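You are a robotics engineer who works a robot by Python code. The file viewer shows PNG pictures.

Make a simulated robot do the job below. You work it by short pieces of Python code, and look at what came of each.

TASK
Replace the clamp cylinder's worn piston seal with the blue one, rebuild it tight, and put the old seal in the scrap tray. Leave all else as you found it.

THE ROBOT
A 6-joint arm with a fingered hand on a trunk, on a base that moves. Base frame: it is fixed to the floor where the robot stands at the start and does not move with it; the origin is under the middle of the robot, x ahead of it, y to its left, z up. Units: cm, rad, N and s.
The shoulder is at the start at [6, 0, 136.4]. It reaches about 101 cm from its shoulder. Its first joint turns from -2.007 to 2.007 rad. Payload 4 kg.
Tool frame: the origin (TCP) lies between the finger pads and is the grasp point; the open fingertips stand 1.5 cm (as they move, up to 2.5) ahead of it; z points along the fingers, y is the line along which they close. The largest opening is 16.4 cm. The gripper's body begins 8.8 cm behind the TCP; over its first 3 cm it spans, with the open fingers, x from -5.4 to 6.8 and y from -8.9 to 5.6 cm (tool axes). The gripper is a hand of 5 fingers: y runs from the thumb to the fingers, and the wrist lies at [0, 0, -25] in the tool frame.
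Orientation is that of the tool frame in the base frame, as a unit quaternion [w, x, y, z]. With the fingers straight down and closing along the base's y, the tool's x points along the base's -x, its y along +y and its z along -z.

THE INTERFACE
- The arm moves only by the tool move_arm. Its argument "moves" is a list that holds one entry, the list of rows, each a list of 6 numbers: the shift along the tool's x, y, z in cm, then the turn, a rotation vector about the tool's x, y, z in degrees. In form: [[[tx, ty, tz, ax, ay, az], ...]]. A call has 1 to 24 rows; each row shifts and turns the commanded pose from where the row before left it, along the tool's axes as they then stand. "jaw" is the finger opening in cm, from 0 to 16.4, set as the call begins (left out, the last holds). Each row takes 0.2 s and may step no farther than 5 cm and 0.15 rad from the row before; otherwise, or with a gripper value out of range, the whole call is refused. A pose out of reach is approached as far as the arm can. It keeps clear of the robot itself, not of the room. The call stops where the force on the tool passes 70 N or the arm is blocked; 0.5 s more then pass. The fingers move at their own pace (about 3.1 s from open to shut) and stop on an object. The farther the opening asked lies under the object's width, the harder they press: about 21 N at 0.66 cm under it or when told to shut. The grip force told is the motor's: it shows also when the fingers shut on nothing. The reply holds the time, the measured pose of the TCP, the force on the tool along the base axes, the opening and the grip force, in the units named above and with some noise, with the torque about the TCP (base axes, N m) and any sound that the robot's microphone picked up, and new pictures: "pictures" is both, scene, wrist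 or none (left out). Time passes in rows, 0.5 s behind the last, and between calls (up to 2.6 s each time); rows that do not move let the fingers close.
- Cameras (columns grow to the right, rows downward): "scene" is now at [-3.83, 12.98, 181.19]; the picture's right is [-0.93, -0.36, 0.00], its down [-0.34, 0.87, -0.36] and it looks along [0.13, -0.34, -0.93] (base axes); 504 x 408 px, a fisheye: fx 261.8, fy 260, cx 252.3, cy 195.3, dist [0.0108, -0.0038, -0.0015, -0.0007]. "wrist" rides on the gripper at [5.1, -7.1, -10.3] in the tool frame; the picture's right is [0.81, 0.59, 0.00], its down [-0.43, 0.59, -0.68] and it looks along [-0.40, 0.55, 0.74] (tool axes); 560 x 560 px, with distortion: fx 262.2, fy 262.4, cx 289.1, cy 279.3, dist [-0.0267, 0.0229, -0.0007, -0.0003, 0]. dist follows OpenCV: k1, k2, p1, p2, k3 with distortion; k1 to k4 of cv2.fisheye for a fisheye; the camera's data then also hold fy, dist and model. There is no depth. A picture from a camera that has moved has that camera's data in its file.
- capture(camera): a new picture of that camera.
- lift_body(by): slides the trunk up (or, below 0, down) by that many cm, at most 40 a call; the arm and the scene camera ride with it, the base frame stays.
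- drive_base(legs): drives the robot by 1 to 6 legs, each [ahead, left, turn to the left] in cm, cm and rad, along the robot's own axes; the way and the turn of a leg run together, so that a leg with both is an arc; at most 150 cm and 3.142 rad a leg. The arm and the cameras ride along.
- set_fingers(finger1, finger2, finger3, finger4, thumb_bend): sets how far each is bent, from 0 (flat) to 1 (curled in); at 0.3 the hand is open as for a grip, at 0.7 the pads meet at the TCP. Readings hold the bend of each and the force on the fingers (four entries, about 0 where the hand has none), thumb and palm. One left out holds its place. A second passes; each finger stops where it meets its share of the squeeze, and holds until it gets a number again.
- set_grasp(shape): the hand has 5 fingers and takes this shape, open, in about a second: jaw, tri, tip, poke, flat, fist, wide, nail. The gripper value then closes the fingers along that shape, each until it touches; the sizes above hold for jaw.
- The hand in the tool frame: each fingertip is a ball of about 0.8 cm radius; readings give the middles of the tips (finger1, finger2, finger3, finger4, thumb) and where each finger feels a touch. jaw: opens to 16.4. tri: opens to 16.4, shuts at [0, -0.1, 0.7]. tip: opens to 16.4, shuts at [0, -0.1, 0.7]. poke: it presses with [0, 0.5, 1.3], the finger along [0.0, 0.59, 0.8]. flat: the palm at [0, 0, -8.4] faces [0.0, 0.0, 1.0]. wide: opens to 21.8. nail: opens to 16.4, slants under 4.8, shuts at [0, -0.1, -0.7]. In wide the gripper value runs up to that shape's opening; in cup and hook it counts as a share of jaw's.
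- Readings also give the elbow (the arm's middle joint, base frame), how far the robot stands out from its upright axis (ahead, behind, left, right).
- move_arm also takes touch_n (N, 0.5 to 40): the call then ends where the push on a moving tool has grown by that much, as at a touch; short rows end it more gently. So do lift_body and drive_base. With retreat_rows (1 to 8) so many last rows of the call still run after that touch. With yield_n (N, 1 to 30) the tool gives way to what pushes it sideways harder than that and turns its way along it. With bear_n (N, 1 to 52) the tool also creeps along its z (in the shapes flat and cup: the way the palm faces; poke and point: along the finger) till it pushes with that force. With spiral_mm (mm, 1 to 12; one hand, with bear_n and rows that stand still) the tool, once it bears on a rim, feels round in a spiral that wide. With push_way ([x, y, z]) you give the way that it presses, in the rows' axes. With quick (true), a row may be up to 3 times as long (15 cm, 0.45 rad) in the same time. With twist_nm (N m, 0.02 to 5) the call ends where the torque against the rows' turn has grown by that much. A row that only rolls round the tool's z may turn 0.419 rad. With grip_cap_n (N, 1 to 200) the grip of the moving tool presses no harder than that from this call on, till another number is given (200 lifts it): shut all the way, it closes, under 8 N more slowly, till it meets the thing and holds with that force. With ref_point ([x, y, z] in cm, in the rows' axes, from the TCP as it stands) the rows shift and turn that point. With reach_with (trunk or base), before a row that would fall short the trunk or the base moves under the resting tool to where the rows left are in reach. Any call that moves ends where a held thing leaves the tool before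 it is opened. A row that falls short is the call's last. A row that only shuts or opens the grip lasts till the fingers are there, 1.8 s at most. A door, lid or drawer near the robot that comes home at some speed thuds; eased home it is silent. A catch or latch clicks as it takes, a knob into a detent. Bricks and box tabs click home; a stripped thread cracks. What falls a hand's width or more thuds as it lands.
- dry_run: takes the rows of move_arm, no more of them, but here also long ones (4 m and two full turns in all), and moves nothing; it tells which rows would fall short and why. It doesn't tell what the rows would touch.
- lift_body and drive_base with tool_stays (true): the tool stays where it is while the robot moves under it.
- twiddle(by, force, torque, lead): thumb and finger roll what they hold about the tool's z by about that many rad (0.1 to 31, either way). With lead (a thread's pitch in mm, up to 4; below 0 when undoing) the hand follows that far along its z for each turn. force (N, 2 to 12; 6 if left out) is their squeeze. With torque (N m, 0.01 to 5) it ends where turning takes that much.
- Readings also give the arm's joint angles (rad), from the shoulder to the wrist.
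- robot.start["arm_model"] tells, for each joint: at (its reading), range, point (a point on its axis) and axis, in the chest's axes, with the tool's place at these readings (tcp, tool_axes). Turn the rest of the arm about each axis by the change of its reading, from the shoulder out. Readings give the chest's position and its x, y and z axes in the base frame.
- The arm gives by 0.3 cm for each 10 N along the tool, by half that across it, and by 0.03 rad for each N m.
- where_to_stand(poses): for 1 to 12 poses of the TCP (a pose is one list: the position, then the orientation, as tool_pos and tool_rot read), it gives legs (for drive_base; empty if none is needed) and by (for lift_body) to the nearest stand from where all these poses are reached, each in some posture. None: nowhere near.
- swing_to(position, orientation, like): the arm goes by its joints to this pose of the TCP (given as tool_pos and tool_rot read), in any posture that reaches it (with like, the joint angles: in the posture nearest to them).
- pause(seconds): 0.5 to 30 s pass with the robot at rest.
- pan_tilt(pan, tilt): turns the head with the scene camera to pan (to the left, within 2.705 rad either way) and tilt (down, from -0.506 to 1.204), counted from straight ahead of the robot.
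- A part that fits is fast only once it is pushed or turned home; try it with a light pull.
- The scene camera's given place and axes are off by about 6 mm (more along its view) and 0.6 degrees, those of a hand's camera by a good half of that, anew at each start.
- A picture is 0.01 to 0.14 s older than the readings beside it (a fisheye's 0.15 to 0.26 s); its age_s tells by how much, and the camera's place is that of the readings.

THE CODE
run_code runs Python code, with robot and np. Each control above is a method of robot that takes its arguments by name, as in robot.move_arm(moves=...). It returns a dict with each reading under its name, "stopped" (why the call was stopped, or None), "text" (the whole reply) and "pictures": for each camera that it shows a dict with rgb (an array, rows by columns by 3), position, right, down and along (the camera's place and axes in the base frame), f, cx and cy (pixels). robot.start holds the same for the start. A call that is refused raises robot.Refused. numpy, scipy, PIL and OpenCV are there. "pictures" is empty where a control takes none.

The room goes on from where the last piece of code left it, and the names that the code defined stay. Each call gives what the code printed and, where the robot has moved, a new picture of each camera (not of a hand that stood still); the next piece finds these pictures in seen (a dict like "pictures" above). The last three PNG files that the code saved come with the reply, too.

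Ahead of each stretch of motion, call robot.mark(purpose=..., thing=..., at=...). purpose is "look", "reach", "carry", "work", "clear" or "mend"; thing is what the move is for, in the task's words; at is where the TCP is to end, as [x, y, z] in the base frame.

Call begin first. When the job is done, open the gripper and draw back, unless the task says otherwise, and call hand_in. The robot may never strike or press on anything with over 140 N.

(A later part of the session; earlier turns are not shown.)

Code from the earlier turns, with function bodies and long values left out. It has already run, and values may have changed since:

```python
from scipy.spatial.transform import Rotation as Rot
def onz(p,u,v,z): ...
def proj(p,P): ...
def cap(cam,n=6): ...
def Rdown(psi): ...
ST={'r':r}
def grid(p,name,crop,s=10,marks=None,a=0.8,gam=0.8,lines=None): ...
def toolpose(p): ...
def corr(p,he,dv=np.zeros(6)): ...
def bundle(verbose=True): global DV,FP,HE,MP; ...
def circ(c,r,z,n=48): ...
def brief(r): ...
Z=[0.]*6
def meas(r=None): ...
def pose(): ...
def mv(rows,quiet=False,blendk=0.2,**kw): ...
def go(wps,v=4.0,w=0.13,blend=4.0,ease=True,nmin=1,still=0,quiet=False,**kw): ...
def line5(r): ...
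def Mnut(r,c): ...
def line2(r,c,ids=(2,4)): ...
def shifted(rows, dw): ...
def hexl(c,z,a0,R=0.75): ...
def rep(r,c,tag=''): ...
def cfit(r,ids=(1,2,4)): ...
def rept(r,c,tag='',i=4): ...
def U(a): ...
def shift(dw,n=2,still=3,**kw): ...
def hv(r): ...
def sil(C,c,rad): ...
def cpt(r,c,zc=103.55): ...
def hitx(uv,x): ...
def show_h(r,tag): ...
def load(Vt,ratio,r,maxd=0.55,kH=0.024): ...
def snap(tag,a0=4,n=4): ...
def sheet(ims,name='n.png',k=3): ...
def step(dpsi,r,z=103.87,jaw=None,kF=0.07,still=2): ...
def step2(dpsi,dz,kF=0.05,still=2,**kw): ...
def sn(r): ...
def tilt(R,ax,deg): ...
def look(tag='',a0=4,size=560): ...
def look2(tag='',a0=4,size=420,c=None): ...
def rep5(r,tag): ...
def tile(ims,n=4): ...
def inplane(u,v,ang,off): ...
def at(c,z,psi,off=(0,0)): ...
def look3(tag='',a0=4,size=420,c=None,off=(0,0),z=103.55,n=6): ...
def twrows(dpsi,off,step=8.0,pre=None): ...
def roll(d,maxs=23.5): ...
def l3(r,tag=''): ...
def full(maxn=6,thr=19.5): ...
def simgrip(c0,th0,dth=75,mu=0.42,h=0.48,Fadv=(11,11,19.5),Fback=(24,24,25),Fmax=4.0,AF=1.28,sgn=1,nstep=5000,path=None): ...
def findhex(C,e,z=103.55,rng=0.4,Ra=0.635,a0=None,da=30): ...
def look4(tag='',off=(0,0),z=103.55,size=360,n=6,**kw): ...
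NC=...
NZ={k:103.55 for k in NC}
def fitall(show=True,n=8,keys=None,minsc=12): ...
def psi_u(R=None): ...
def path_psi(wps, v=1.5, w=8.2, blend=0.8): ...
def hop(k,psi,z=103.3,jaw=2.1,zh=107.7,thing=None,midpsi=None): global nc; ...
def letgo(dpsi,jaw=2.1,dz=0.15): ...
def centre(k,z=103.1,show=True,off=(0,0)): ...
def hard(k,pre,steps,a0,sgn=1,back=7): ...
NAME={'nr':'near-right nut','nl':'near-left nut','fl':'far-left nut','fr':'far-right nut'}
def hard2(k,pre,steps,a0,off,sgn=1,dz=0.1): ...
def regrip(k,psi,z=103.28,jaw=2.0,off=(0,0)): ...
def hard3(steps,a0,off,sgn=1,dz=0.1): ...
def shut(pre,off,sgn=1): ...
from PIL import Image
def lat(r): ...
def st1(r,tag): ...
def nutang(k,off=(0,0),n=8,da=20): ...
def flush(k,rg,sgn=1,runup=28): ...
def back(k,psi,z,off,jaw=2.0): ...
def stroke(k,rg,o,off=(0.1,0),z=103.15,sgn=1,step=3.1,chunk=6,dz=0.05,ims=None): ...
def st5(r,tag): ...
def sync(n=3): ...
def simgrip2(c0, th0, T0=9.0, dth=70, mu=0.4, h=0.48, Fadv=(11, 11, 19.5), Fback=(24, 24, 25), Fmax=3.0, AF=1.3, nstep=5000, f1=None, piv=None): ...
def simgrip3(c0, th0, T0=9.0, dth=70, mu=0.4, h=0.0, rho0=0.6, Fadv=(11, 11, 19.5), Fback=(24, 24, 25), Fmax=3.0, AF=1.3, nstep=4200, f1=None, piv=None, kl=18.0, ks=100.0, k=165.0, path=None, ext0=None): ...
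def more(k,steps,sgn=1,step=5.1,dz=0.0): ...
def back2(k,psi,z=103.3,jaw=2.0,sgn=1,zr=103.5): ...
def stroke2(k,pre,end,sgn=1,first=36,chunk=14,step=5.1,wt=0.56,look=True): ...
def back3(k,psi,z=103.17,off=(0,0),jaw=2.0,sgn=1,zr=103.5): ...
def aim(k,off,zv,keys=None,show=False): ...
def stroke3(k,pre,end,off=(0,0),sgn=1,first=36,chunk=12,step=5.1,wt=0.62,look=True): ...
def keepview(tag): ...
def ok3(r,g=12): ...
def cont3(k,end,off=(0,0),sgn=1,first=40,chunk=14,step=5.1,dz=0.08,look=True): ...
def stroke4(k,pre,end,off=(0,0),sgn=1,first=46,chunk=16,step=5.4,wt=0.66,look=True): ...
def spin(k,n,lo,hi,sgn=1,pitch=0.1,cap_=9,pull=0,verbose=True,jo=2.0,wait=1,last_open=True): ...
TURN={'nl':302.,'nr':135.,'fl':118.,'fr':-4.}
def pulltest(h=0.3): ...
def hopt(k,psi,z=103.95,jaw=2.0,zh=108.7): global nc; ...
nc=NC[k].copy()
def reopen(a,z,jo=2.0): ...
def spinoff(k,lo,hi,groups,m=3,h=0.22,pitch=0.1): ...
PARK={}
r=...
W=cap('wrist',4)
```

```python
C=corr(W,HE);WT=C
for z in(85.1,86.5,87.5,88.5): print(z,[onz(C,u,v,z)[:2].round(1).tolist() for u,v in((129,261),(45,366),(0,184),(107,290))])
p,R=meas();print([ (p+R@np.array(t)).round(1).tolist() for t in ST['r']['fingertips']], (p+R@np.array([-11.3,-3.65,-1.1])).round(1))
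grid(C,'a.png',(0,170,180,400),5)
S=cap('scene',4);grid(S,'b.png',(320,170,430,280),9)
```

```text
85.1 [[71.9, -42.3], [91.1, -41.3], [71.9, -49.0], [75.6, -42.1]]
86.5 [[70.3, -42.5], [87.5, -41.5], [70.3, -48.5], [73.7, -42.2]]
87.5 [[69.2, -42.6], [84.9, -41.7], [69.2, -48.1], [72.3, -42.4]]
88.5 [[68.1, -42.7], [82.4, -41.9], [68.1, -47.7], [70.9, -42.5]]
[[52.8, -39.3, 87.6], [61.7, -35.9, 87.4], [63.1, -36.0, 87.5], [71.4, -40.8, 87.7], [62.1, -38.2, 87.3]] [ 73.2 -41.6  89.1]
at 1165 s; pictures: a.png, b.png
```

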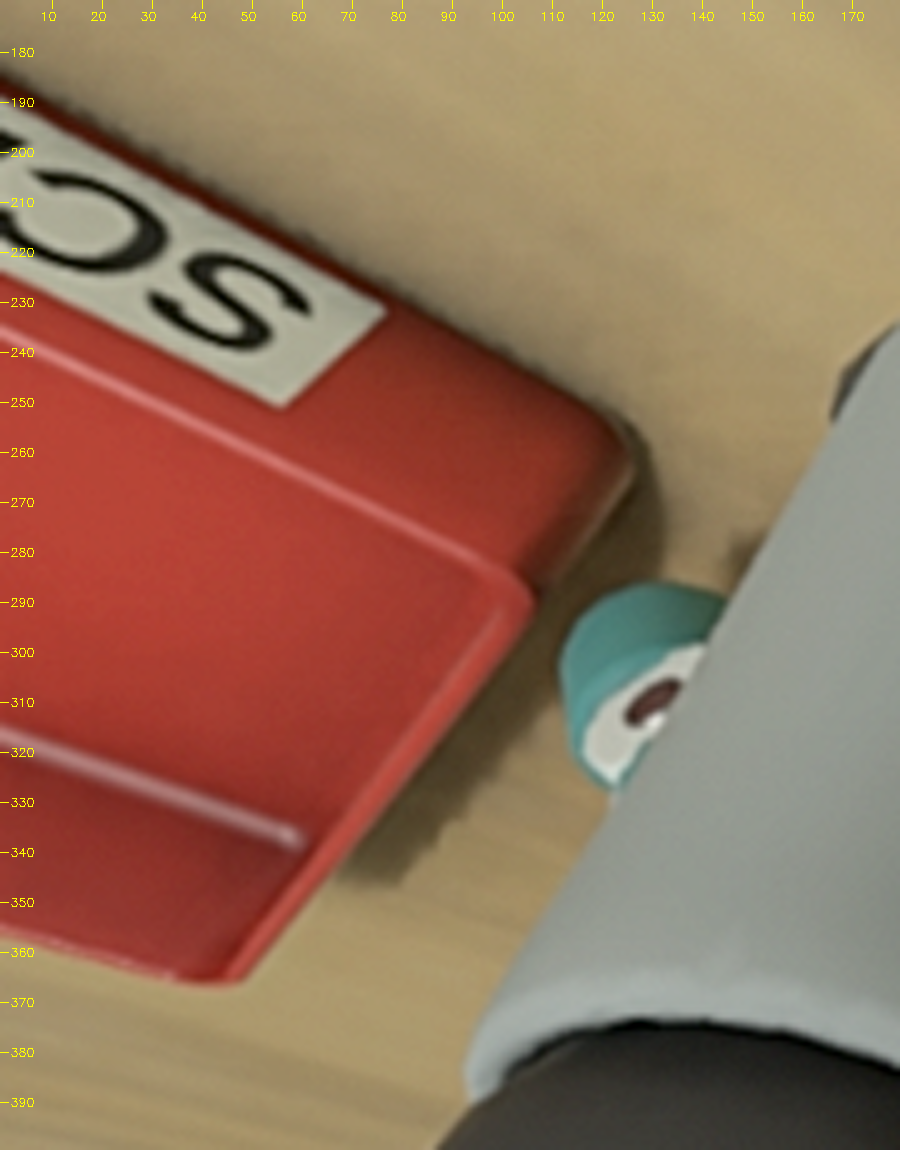

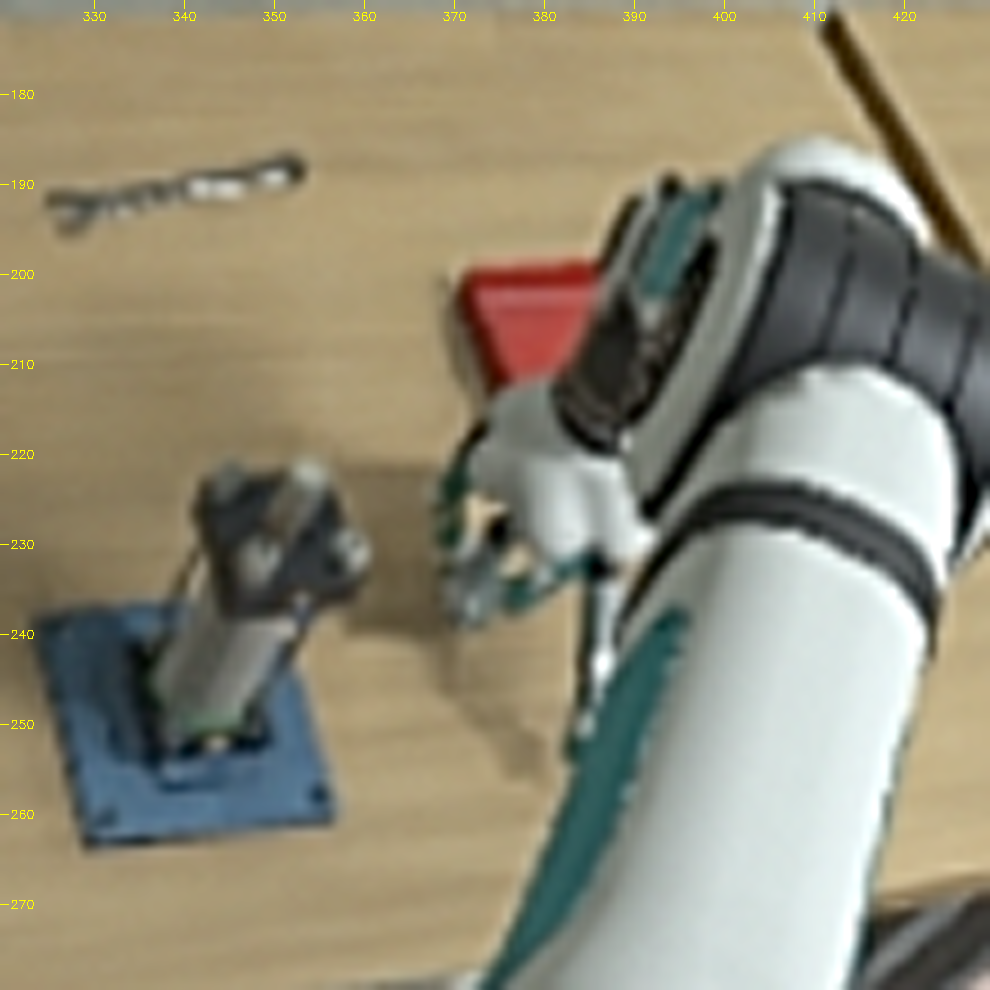

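```python
PK={'fr':(60.5,-35.3),'fl':(56.5,-35.3),'nr':(52.5,-35.3),'nl':(48.5,-35.3)}
def down(d,step=0.15,touch=2.0,**kw):
    n=int(np.ceil(d/step));p,R=pose();v=R.T@np.array([0,0,-d/n])
    return mv([[*v,0,0,0]]*n,touch_n=touch,quiet=True,**kw)
robot.mark(purpose='carry',thing=NAME['fr'],at=[60.5,-35.3,86.8])
r=go([((60.5,-35.3,87.5),Rdown(-3))],v=0.8,quiet=True)
r=down(1.2);brief(r);print(r['touch'],r['fingertips'])
W=cap('wrist',4);grid(corr(W,HE),'a.png',(230,190,370,320),7)
```

```text
t 1168.6 p [60.54, -35.23, 86.66] psi -3.2 F [-0.3, -0.4, 1.3] M [0.0, 0.01, -0.01] w 0.92 gf 9.0 ff [0.0, 4.3, 7.4, 0.0, 8.9, 0.0] STOP stopped in row 7: the force on the tool changed by as much as was asked; the commanded pose now lies on the ro
   >> stops so far: 3, the hardest at 118 N
[None, [0.26, 0.66, 0.56], [-0.51, 0.6, 0.63], None, [-0.18, -0.69, 0.77]] [[9.24, -3.04, 0.42], [0.76, 0.96, 0.58], [-0.67, 1.16, 0.59], [-9.43, -3.08, 0.35], [0.0, -1.23, 0.77]]
at 1169 s; pictures: scene, wrist, a.png
```

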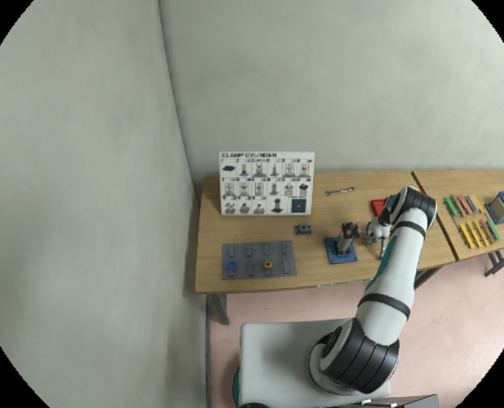

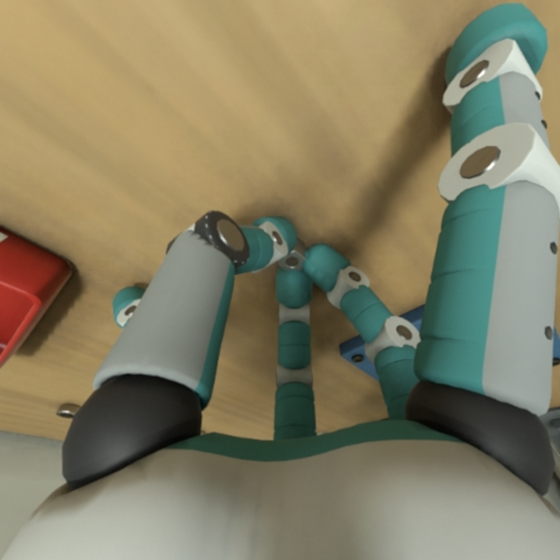

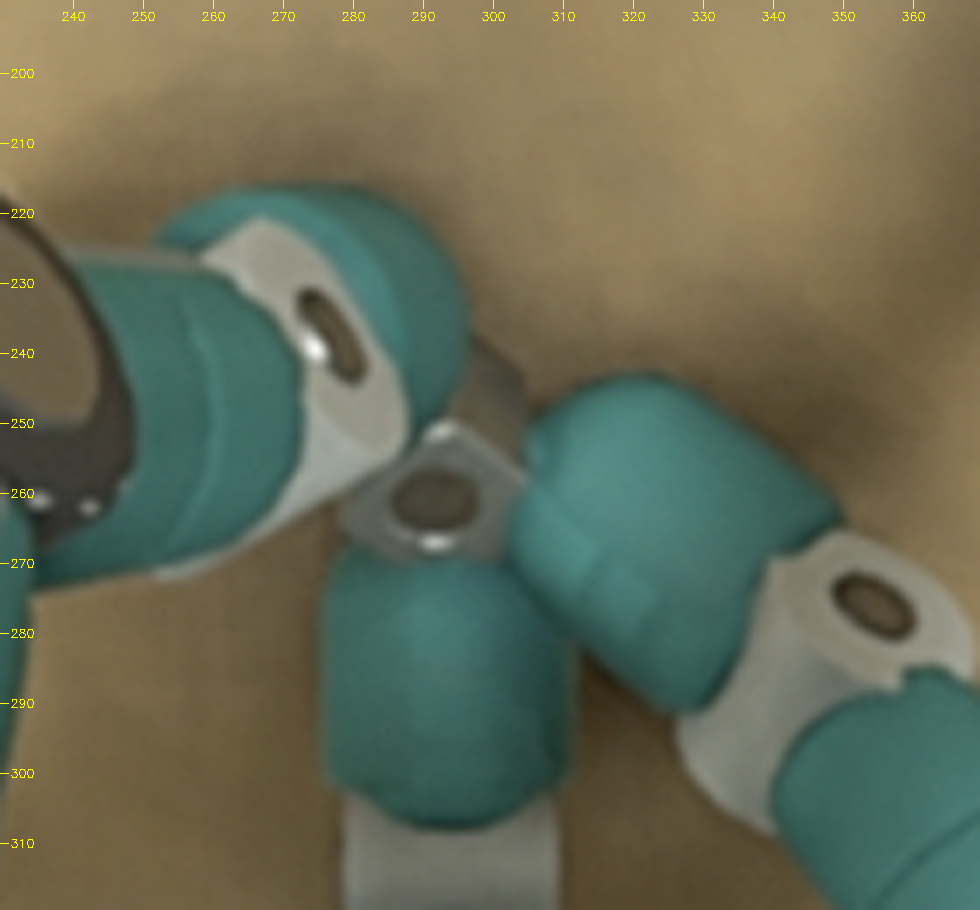

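```python
def release_nut(k):
    p,R=meas();PARK[k]=dict(p=p.copy(),psi=psi_u(),cmd=pose()[0].copy())
    robot.mark(purpose='clear',thing=NAME[k],at=[float(p[0]),float(p[1]),89.0])
    r=mv([Z,Z,[0,0,-0.3,0,0,0],[0,0,-0.6,0,0,0]],jaw=2.1,quiet=True,blendk=0)
    W=cap('wrist',5);PARK[k]['W']=W;return W
def to_nut(k,psi,z):
    global nc
    nc=NC[k].copy();p,R=pose();p0=psi_u()
    robot.mark(purpose='reach',thing=NAME[k],at=[float(nc[0]),float(nc[1]),z])
    d=psi-p0
    r=go(path_psi([(p[0],p[1],p[2]+3,p0+0.04*d),(p[0],p[1],103,p0+0.4*d),((p[0]+nc[0])/2,-30.5,109.5,p0+0.7*d),(*nc,109.0,psi),(*nc,106,psi)]),v=3.2,w=0.145,blend=1.5,quiet=True,jaw=2.0)
    return r
W=release_nut('fr');a=grid(corr(W,HE),None,(230,190,370,320),5)
r=to_nut('nl',-66,104.1);brief(r)
pt,Rc,ang,x=fitall(keys=['nl','nr','fl']);print(pt.round(2),x.round(2),ang)
Image.fromarray(a).save('a.png')
```

```text
t 1174.2 p [54.54, -17.39, 105.96] psi -65.4 F [-0.3, -0.1, 0.2] M [0.03, 0.0, 0.05] w 1.99 gf 0.0 ff [0.0, 0.0, 0.3, 0.1, 0.0, 0.0] 
   >> stops so far: 3, the hardest at 118 N
[ 54.64 -17.42 105.95] [-0.02 -0.04 -0.  ] {'nl': 56, 'nr': 14, 'fl': 12}
at 1174 s; pictures: scene, wrist, n.png, a.png
```

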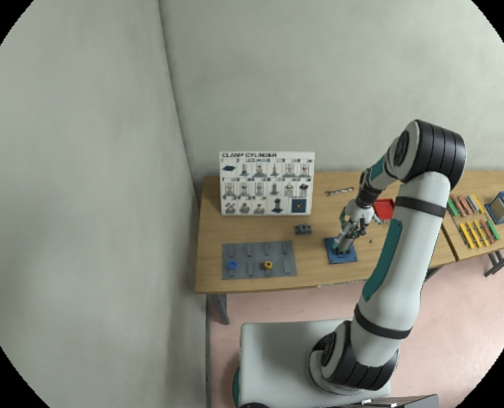

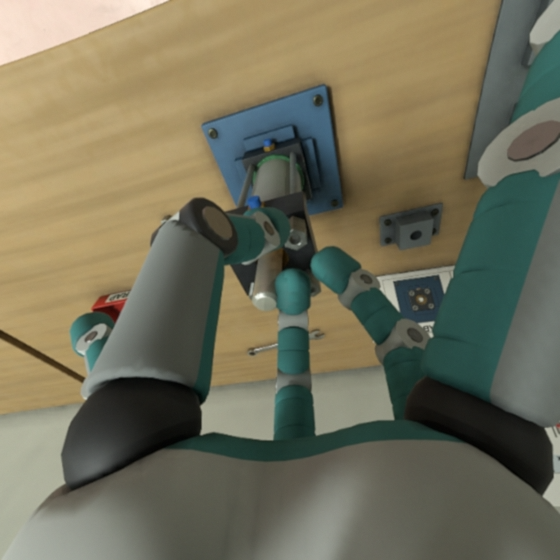

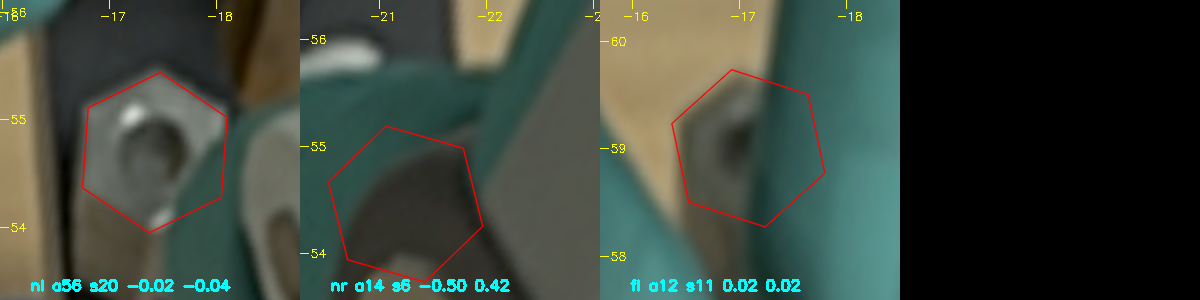

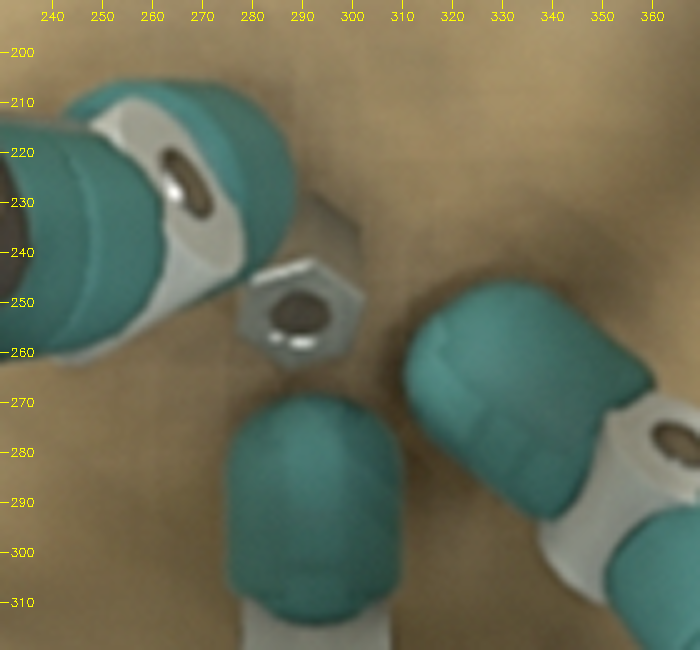

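```python
k='nl';ST['rng']=(-66,12)
r=go([at(nc+[0.02,0.02],104.1,-66)],v=0.8,quiet=True,touch_n=4);st1(r,'down')
r,ok=spin(k,4,-66,12,last_open=False);print(ok)
if ok: TURN[k]+=4*69;NZ[k]+=4*69/3600
W=cap('wrist',4);grid(corr(W,HE),'a.png',(200,170,400,330),5)
```

```text
down t1175 ps-66 z104.12 M-0.02 Ft[-0.1, -0.7, -0.3] w1.99 gf0.0 ff[0.1, 0.2, 0.0] lag[-3, -2] r[1.91, 1.82, 1.88] 
  s0 t1177 ps12 z104.04 M-0.02 Ft[-0.8, 0.1, -0.2] w0.85 gf9.1 ff[5.0, 5.8, 8.7] lag[-3, 1] r[1.23, 1.48, 1.22] 
  s1 t1182 ps12 z104.10 M0.00 Ft[-0.0, 0.6, 0.3] w1.14 gf9.3 ff[4.8, 5.2, 7.3] lag[-3, 3] r[1.29, 1.41, 1.25] 
  s2 t1186 ps12 z104.23 M-0.01 Ft[0.8, -0.7, 0.5] w1.06 gf9.5 ff[4.7, 5.6, 8.5] lag[3, -2] r[1.21, 1.19, 1.34] 
  s3 t1191 ps12 z104.28 M-0.01 Ft[1.0, -0.4, 0.4] w1.0 gf8.5 ff[3.8, 5.9, 7.8] lag[-4, -2] r[1.14, 1.24, 1.23] 
True
at 1191 s; pictures: scene, wrist, a.png
```

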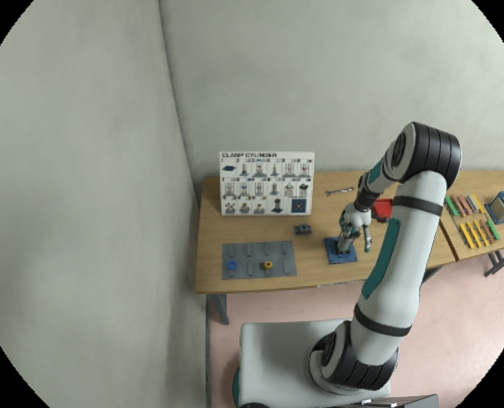

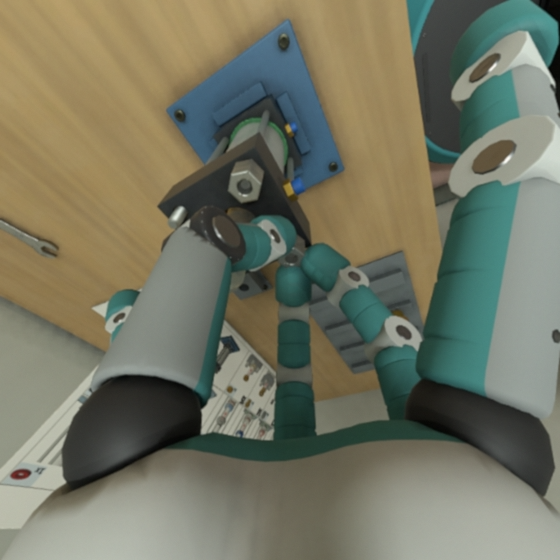

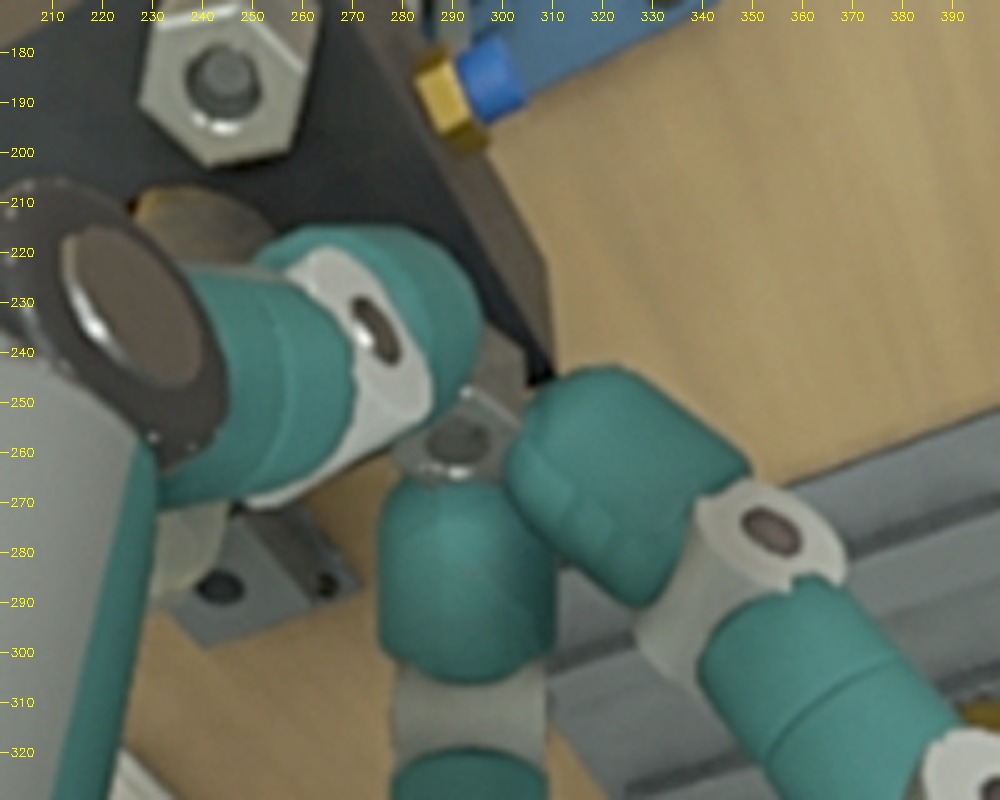

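```python
def spinfree(k,lo,hi,first,maxn=5):
    res=spinoff(k,lo,hi,1,m=first)
    for i in range(maxn):
        if res!='on': break
        res=spinoff(k,lo,hi,1,m=1)
    return res
print(spinfree('nl',-66,12,5),TURN)
W=cap('wrist',4);grid(corr(W,HE),'a.png',(200,170,400,330),5)
```

```text
g0 1258 t1213 ps12 z104.27 M-0.03 Ft[1.5, 0.0, -0.1] w1.02 gf9.6 ff[5.8, 4.7, 8.6] lag[-2, 2] r[1.15, 1.37, 1.21] 
  pull t1214 ps12 z104.37 M0.01 Ft[0.9, -0.2, 4.7] w1.02 gf9.2 ff[4.5, 4.7, 7.7] lag[-2, 2] r[1.15, 1.37, 1.21] 
   mean F [-1.12 -0.46 -4.83] [None, [0.23, 0.66, 0.65], [-0.54, 0.6, 0.57], None, [-0.17, -0.66, 0.66]]
  g0 1326 t1218 ps12 z104.25 M-0.03 Ft[1.0, 0.2, 1.3] w1.11 gf8.9 ff[5.0, 4.5, 7.1] lag[-3, -1] r[1.31, 1.33, 1.14] 
  pull t1219 ps12 z104.39 M-0.01 Ft[0.5, 0.7, 3.6] w1.11 gf9.2 ff[4.4, 4.7, 6.7] lag[2, -1] r[1.43, 1.33, 1.14] 
   mean F [-0.17 -0.11 -3.18] [None, [0.38, 0.76, 0.63], [-0.41, 0.75, 0.57], None, [0.02, -0.7, 0.56]]
  g0 1394 t1223 ps12 z104.36 M-0.02 Ft[-1.2, 0.8, 0.9] w0.86 gf8.4 ff[7.3, 4.3, 9.3] lag[-1, 2] r[1.41, 1.25, 1.25] 
  pull t1224 ps12 z104.55 M0.00 Ft[0.3, 0.1, 0.6] w0.87 gf9.3 ff[7.4, 4.1, 9.1] lag[2, 2] r[1.38, 1.25, 1.25] 
   mean F [ 0.4  -0.02  0.2 ] [None, [0.57, 0.55, 0.64], [-0.24, 0.59, 0.62], None, [0.19, -0.68, 0.69]]
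free? {'nl': 1394.0, 'nr': 475.0, 'fl': 458.0, 'fr': 1415.0}
at 1224 s; pictures: scene, wrist, a.png
```

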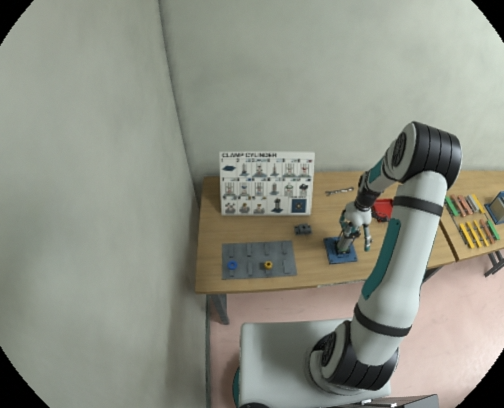

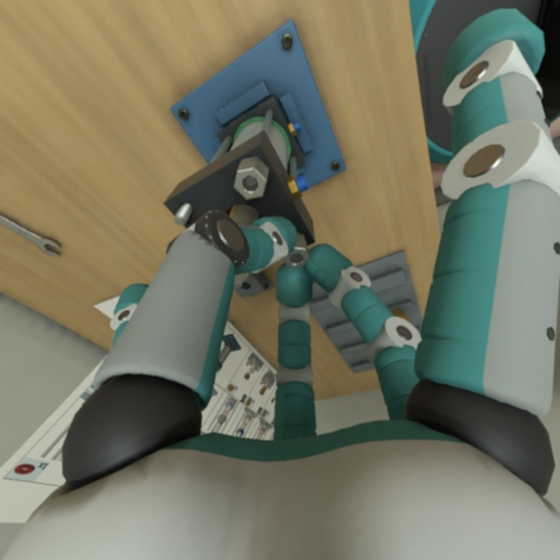

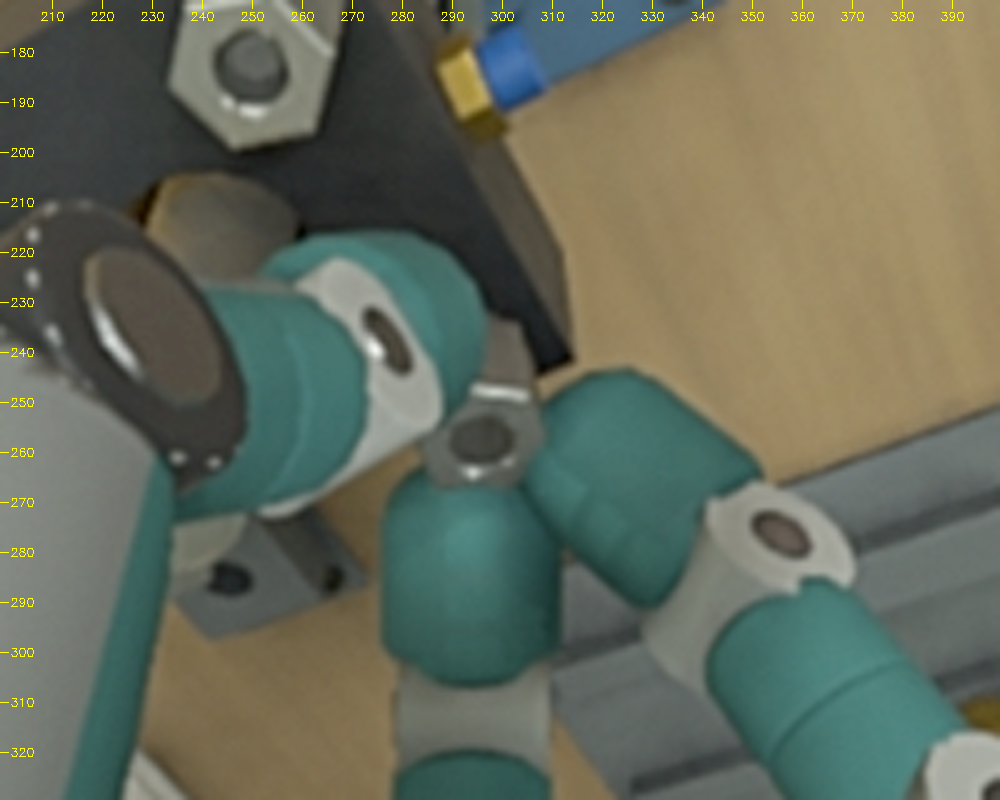

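```python
def park_nut(k,psi=-3):
    q=PK[k];robot.mark(purpose='carry',thing=NAME[k],at=[q[0],q[1],86.7])
    r=mv([[0,0,-0.3,0,0,0]]*2+[[0,0,-0.5,0,0,0]]*2,quiet=True,touch_n=4);st1(r,'lift')
    if r['stopped'] or r['grip_width']<0.5: return r,False
    p,R=pose();p0=psi_u();d=psi-p0
    r=go(path_psi([(p[0],p[1],109.0,p0),((p[0]+q[0])/2,-30.5,109.0,p0+0.55*d),(*q,101,psi),(*q,87.4,psi)]),v=3.0,w=0.13,blend=1.8,quiet=True);st1(r,'over')
    if r['stopped'] or r['grip_width']<0.5: return r,False
    r=down(1.2);st1(r,'down');return r,bool(r['stopped'])
r,ok=park_nut('nl');print(ok)
W=cap('wrist',4);grid(corr(W,HE),'a.png',(230,190,370,320),5)
```

```text
lift t1226 ps12 z106.09 M0.00 Ft[0.2, -0.7, -0.5] w0.87 gf9.3 ff[7.3, 4.1, 9.2] lag[2, 2] r[1.38, 1.25, 1.25] 
  over t1230 ps-3 z87.40 M0.00 Ft[-0.1, -0.1, -0.3] w0.81 gf9.5 ff[7.5, 3.4, 8.9] lag[2, 2] r[1.38, 1.25, 1.16] 
  down t1231 ps-3 z86.86 M-0.01 Ft[-0.4, -0.6, -1.0] w0.81 gf9.0 ff[7.7, 3.1, 9.3] lag[0, 2] r[1.27, 1.17, 1.16] stopped in row 6: the force on the tool changed by as much as was asked; the commanded pose now lies on the row's line, as far along as the tool got
True
at 1231 s; pictures: scene, wrist, a.png
```

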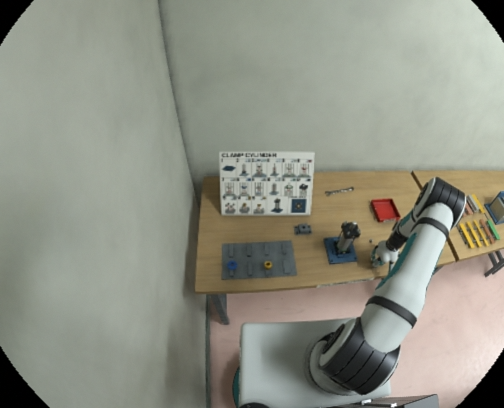

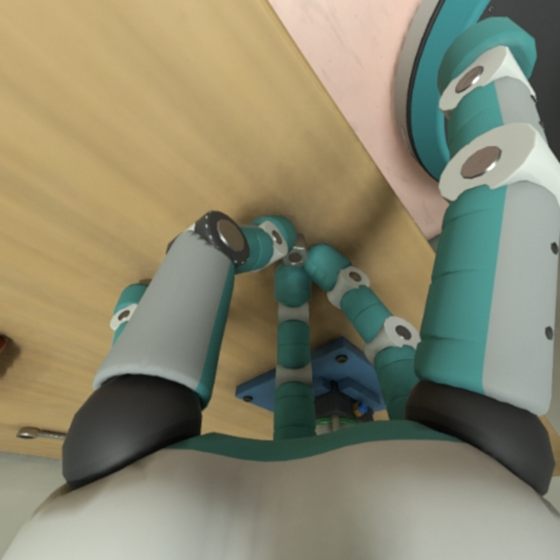

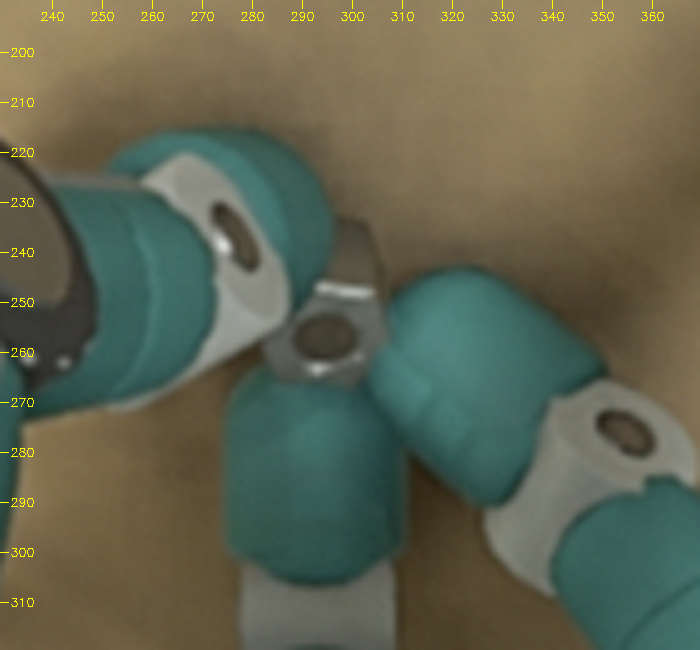

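```python
def to_nut(k,psi,zf=106.):
    global nc
    nc=NC[k].copy();p,R=pose();p0=psi_u()
    robot.mark(purpose='reach',thing=NAME[k],at=[float(nc[0]),float(nc[1]),104.1])
    d=psi-p0
    r=go(path_psi([(p[0],p[1],p[2]+3,p0+0.02*d),(p[0],p[1]-0.5,105.5,p0+0.35*d),((p[0]+nc[0])/2,-30.5,109.8,p0+0.65*d),(*nc,109.0,psi),(*nc,zf,psi)]),v=3.4,w=0.145,blend=1.5,quiet=True,jaw=2.0)
    return r
W=release_nut('nl');a=grid(corr(W,HE),None,(230,190,370,320),5)
r=to_nut('fl',-153);brief(r)
pt,Rc,ang,x=fitall(keys=['fl','nr']);print(pt.round(2),x.round(2),ang)
Image.fromarray(a).save('a.png')
```

```text
t 1238.1 p [58.88, -17.04, 105.9] psi -152.9 F [0.1, 0.1, -0.8] M [0.01, 0.03, -0.01] w 2.18 gf 0.0 ff [0.0, 0.0, 0.0, 0.0, 0.0, 0.1] 
   >> stops so far: 3, the hardest at 118 N
[ 58.94 -17.04 105.82] [-0.01 -0.01  0.03] {'fl': 8, 'nr': 52}
at 1238 s; pictures: scene, wrist, n.png, a.png
```

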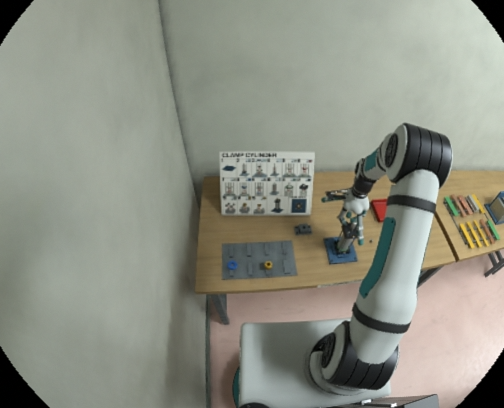

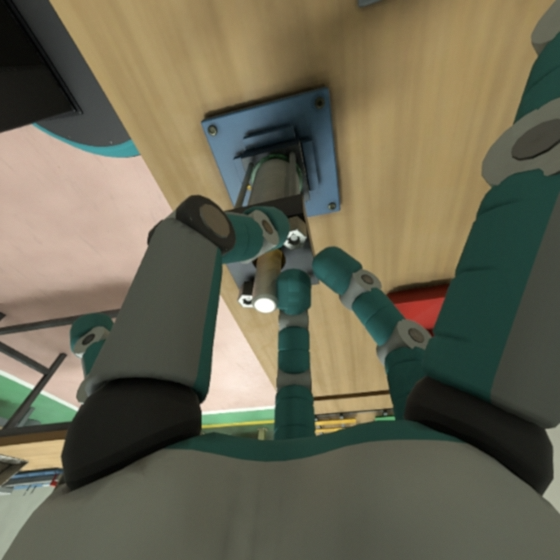

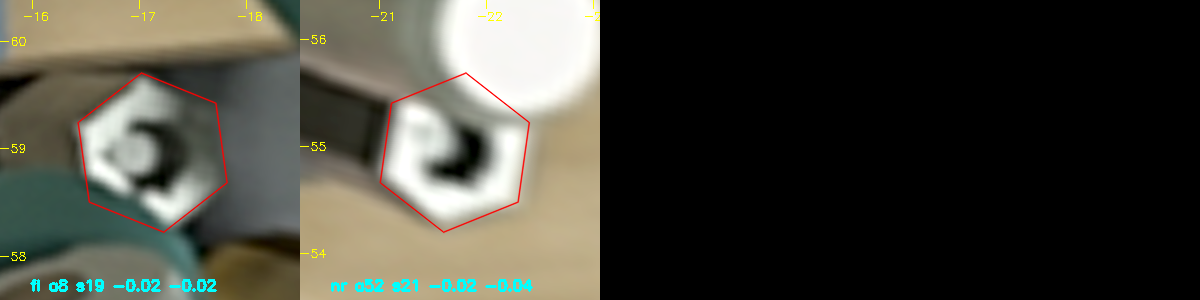

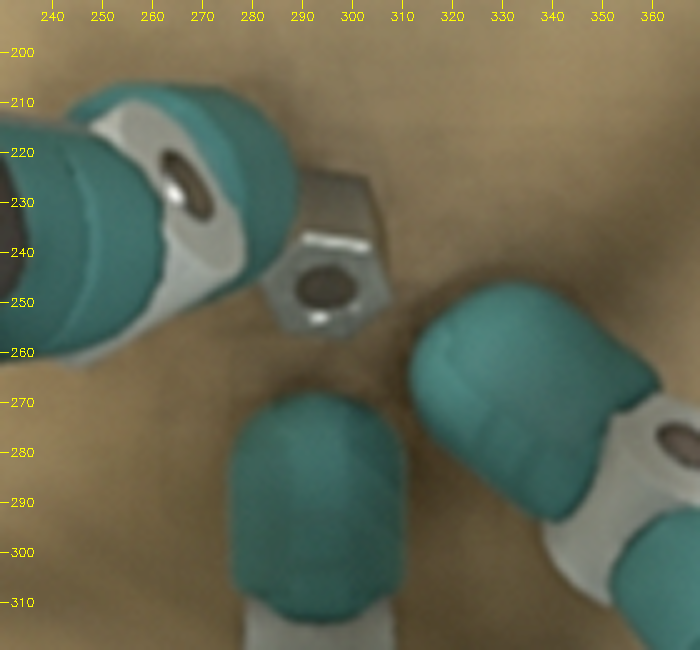

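```python
k='fl';ST['rng']=(-153,-77)
r=go([at(nc,104.07,-153)],v=0.8,quiet=True,touch_n=4);st1(r,'down')
r,ok=spin(k,6,-153,-77,last_open=False);print(ok)
if ok:
    TURN[k]+=6*67;NZ[k]+=6*67/3600
    print(spinfree(k,-153,-77,7),TURN)
W=cap('wrist',4);grid(corr(W,HE),'a.png',(200,170,400,330),5)
```

```text
down t1239 ps-153 z103.94 M-0.02 Ft[0.0, 0.6, 0.2] w2.18 gf0.0 ff[0.1, 0.0, 0.0] lag[-2, 3] r[1.87, 1.86, 1.71] 
  s0 t1241 ps-77 z104.00 M-0.04 Ft[1.6, 0.9, -0.3] w0.95 gf8.8 ff[5.4, 4.6, 8.7] lag[-2, -2] r[1.16, 1.25, 1.36] 
  s1 t1246 ps-77 z104.02 M0.03 Ft[1.9, 2.5, 0.0] w1.2 gf8.9 ff[5.6, 5.3, 6.8] lag[3, -2] r[1.27, 1.43, 1.29] 
  s2 t1250 ps-77 z104.10 M-0.06 Ft[-0.1, 2.5, -0.3] w0.62 gf8.8 ff[8.5, 5.3, 9.0] lag[4, 1] r[1.34, 1.33, 1.21] 
  s3 t1255 ps-77 z104.06 M-0.01 Ft[0.6, 0.2, -0.2] w0.77 gf6.3 ff[6.9, 4.5, 8.5] lag[3, -2] r[1.45, 1.26, 1.06] 
  s4 t1259 ps-77 z104.09 M-0.02 Ft[-2.8, 0.6, 0.0] w0.91 gf7.0 ff[5.5, 4.7, 6.7] lag[2, 0] r[1.35, 1.0, 1.2] 
  s5 t1263 ps-77 z104.05 M-0.07 Ft[-1.0, 2.2, -1.4] w0.76 gf7.4 ff[5.7, 4.1, 6.6] lag[2, 1] r[1.06, 0.92, 1.06] 
True
  g0 1336 t1293 ps-77 z104.16 M-0.02 Ft[-0.1, 2.4, -0.7] w1.0 gf8.9 ff[7.1, 3.9, 7.2] lag[10, 8] r[1.23, 1.07, 1.27] 
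  pull t1294 ps-77 z104.32 M-0.06 Ft[-0.8, -0.5, 4.3] w0.99 gf9.1 ff[5.8, 3.3, 6.8] lag[2, -3] r[1.23, 0.98, 1.27] 
   mean F [ 1.22 -0.44 -3.26] [None, [0.54, 0.36, 0.66], [-0.19, 0.47, 0.62], None, [0.25, -0.85, 0.52]]
  g0 1404 t1298 ps-77 z104.14 M0.01 Ft[-1.7, 0.9, 0.1] w0.97 gf6.5 ff[6.7, 4.4, 7.3] lag[8, 1] r[1.36, 1.19, 1.19] 
  pull t1298 ps-77 z104.44 M-0.01 Ft[-1.7, 0.0, 2.9] w0.84 gf9.0 ff[6.5, 4.1, 7.8] lag[5, -6] r[1.25, 1.05, 1.19] 
   mean F [ 0.97 -1.29 -2.91] [None, [0.49, 0.64, 0.73], [-0.15, 0.48, 0.58], None, [0.17, -0.71, 0.53]]
  g0 1472 t1302 ps-77 z104.25 M0.02 Ft[-1.6, -0.6, -0.8] w0.83 gf6.0 ff[6.2, 4.7, 8.6] lag[4, 8] r[1.29, 1.2, 1.22] 
  pull t1303 ps-77 z104.19 M-0.02 Ft[-1.1, 0.8, 4.4] w0.92 gf9.8 ff[6.1, 3.6, 7.8] lag[-3, 3] r[1.33, 1.14, 1.22] 
   mean F [ 0.49 -1.25 -4.11] [None, [0.6, 0.6, 0.71], [-0.34, 0.51, 0.63], None, [0.22, -0.69, 0.68]]
  g0 1540 t1307 ps-77 z104.30 M-0.03 Ft[-2.0, 0.9, -0.6] w0.89 gf6.1 ff[5.7, 4.3, 6.7] lag[7, -1] r[1.3, 1.23, 1.36] 
  pull t1308 ps-77 z104.38 M-0.01 Ft[-1.7, 1.2, 3.5] w0.8 gf8.9 ff[6.1, 4.0, 7.4] lag[7, -1] r[1.3, 1.23, 1.13] 
   mean F [ 0.64 -1.16 -3.98] [None, [0.57, 0.44, 0.7], [-0.27, 0.48, 0.64], None, [0.26, -0.65, 0.67]]
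  g0 1608 t1311 ps-77 z104.31 M-0.01 Ft[-0.5, 1.1, 0.4] w0.94 gf9.0 ff[6.0, 5.4, 8.1] lag[1, -2] r[1.29, 1.17, 1.17] 
  pull t1312 ps-77 z104.53 M0.00 Ft[-1.2, 2.0, 0.8] w0.91 gf6.7 ff[4.9, 3.5, 5.6] lag[2, -2] r[1.34, 1.17, 1.29] 
   mean F [ 1.89 -0.72  0.13] [None, [0.63, 0.44, 0.72], [-0.17, 0.47, 0.71], None, [0.2, -0.69, 0.68]]
free? {'nl': 1394.0, 'nr': 475.0, 'fl': 1608.0, 'fr': 1415.0}
at 1312 s; pictures: scene, wrist, a.png
```

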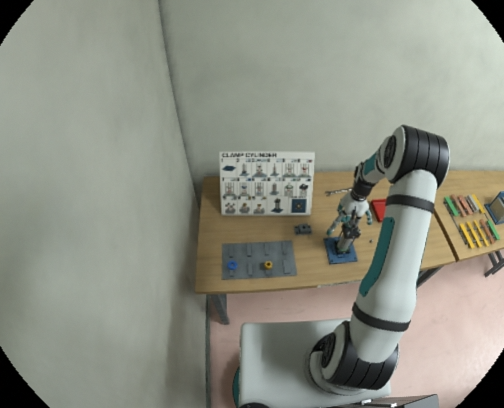

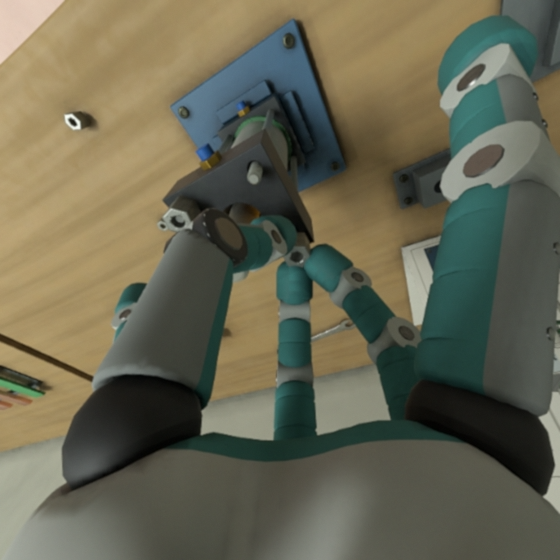

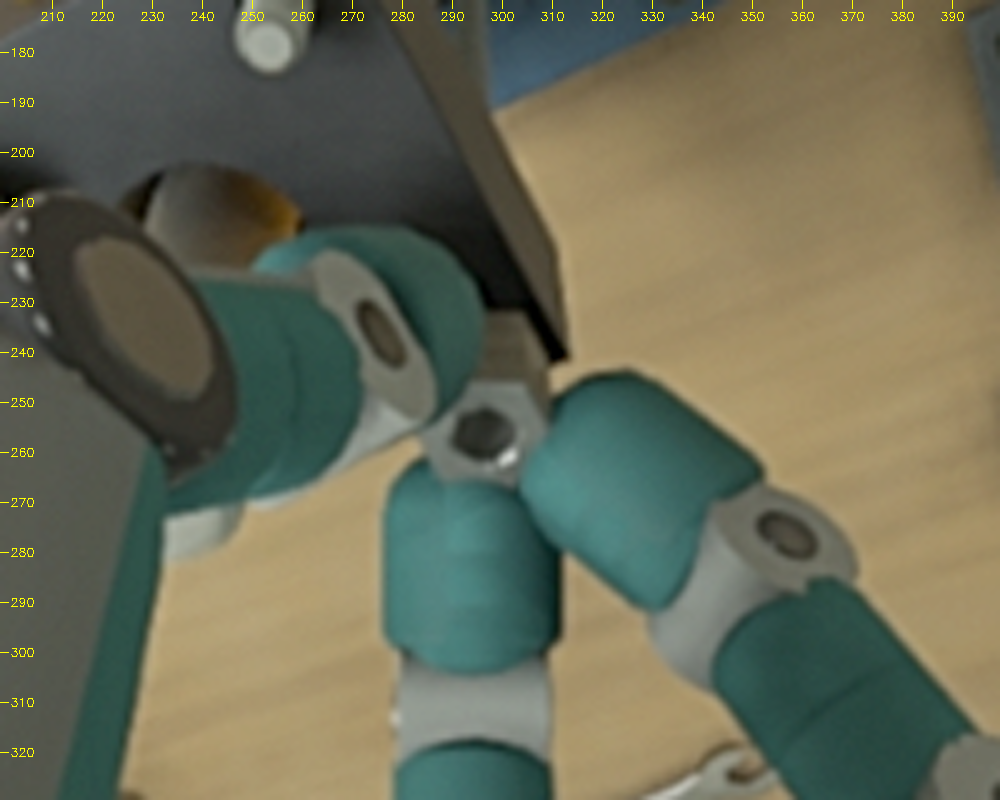

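```python
r,ok=park_nut('fl');print(ok)
W=cap('wrist',4);grid(corr(W,HE),'a.png',(230,190,370,320),5)
```

```text
lift t1314 ps-77 z106.13 M0.03 Ft[-0.5, 0.4, -0.2] w0.71 gf6.4 ff[3.1, 1.7, 4.4] lag[-1, -11] r[1.28, 0.84, 1.16] 
  over t1318 ps-3 z87.50 M-0.01 Ft[1.0, -0.3, 1.2] w0.87 gf8.7 ff[6.0, 2.3, 7.3] lag[-7, -4] r[1.2, 0.82, 0.9] 
  down t1319 ps-3 z87.09 M0.03 Ft[0.4, 0.8, -0.1] w0.92 gf8.6 ff[6.6, 2.0, 7.6] lag[-7, -7] r[1.2, 0.88, 0.9] stopped in row 6: the force on the tool changed by as much as was asked; the commanded pose now lies on the row's line, as far along as the tool got
True
at 1319 s; pictures: scene, wrist, a.png
```

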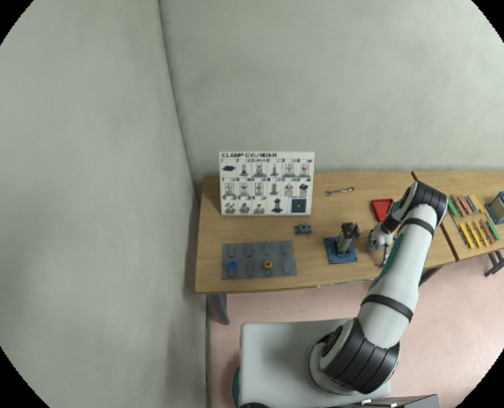

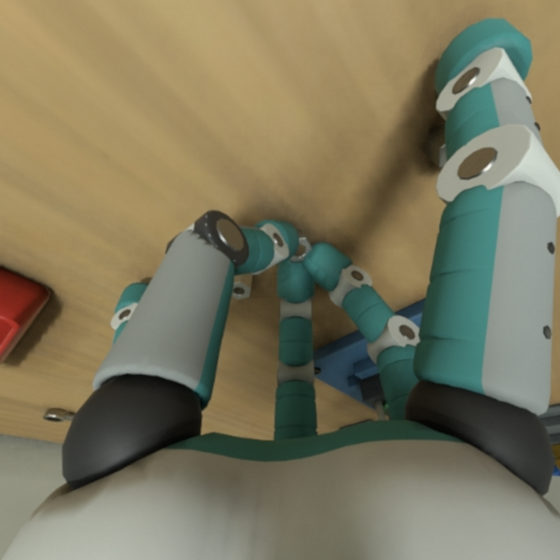

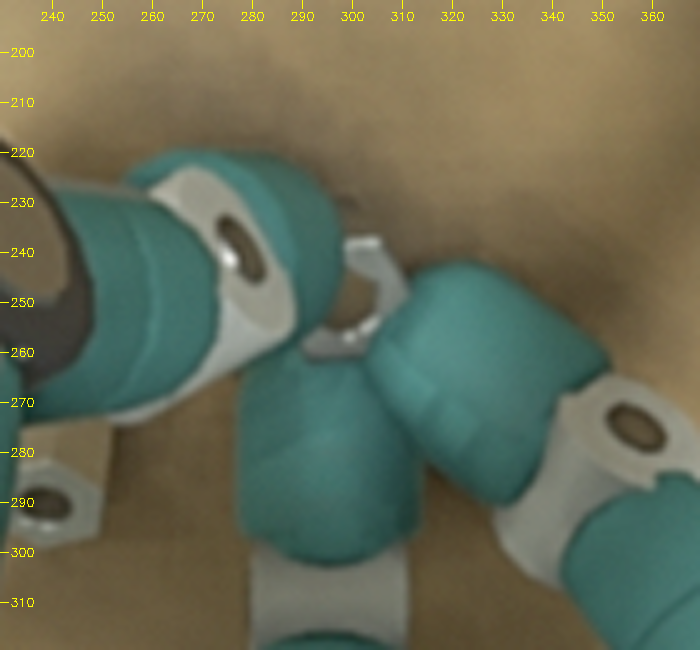

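```python
W=cap('wrist',16);C=corr(W,HE);pc,Rc=toolpose(W);print(pc,ST['r']['touch'],ST['r']['fingertips'])
def nutlines(top,axis,a0,h=1.35):
    axis=np.array(axis,float);axis/=np.linalg.norm(axis);Rn=Rot.align_vectors([axis],[[0,0,1]])[0].as_matrix()
    t=hexl((0,0),0,a0)@Rn.T+top;b=hexl((0,0),-h,a0)@Rn.T+top
    return [t,b,circ((0,0),0.35,0)@Rn.T+top,circ((0,0),0.35,-h)@Rn.T+top]
cdir=C['position'][:2]-pc[:2];cdir/=np.linalg.norm(cdir);print(cdir)
ims=[grid(C,None,(278,222,322,270),11,gam=0.6)]
for t in(22,35):
    ax=[*(cdir*np.sin(np.radians(t))),np.cos(np.radians(t))];zt=85.15+1.35*np.cos(np.radians(t))+0.7*np.sin(np.radians(t))
    top=onz(C,299,249.5,zt);print(top,Rc.T@(top-pc))
    ims.append(grid(C,None,(278,222,322,270),11,gam=0.6,lines=[proj(C,l) for l in nutlines(top,ax,25)]))
sheet(ims)
```

```text
[ 56.70061972 -35.31661287  86.9200765 ] [None, [0.62, 0.42, 0.65], [-0.11, 0.17, 0.72], None, [0.14, -0.82, 0.48]] [[8.83, -2.9, 0.64], [0.81, 0.88, 0.55], [-0.42, 0.77, 0.59], [-8.79, -2.94, 0.47], [-0.01, -0.9, 0.52]]
[-0.60606119 -0.79541802]
[ 56.09030681 -35.66524126  86.66392282] [ 0.59332076 -0.37881498  0.25319558]
[ 56.093118   -35.66127195  86.65735877] [ 0.59073851 -0.37471808  0.25977529]
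at 1319 s; pictures: n.png
```

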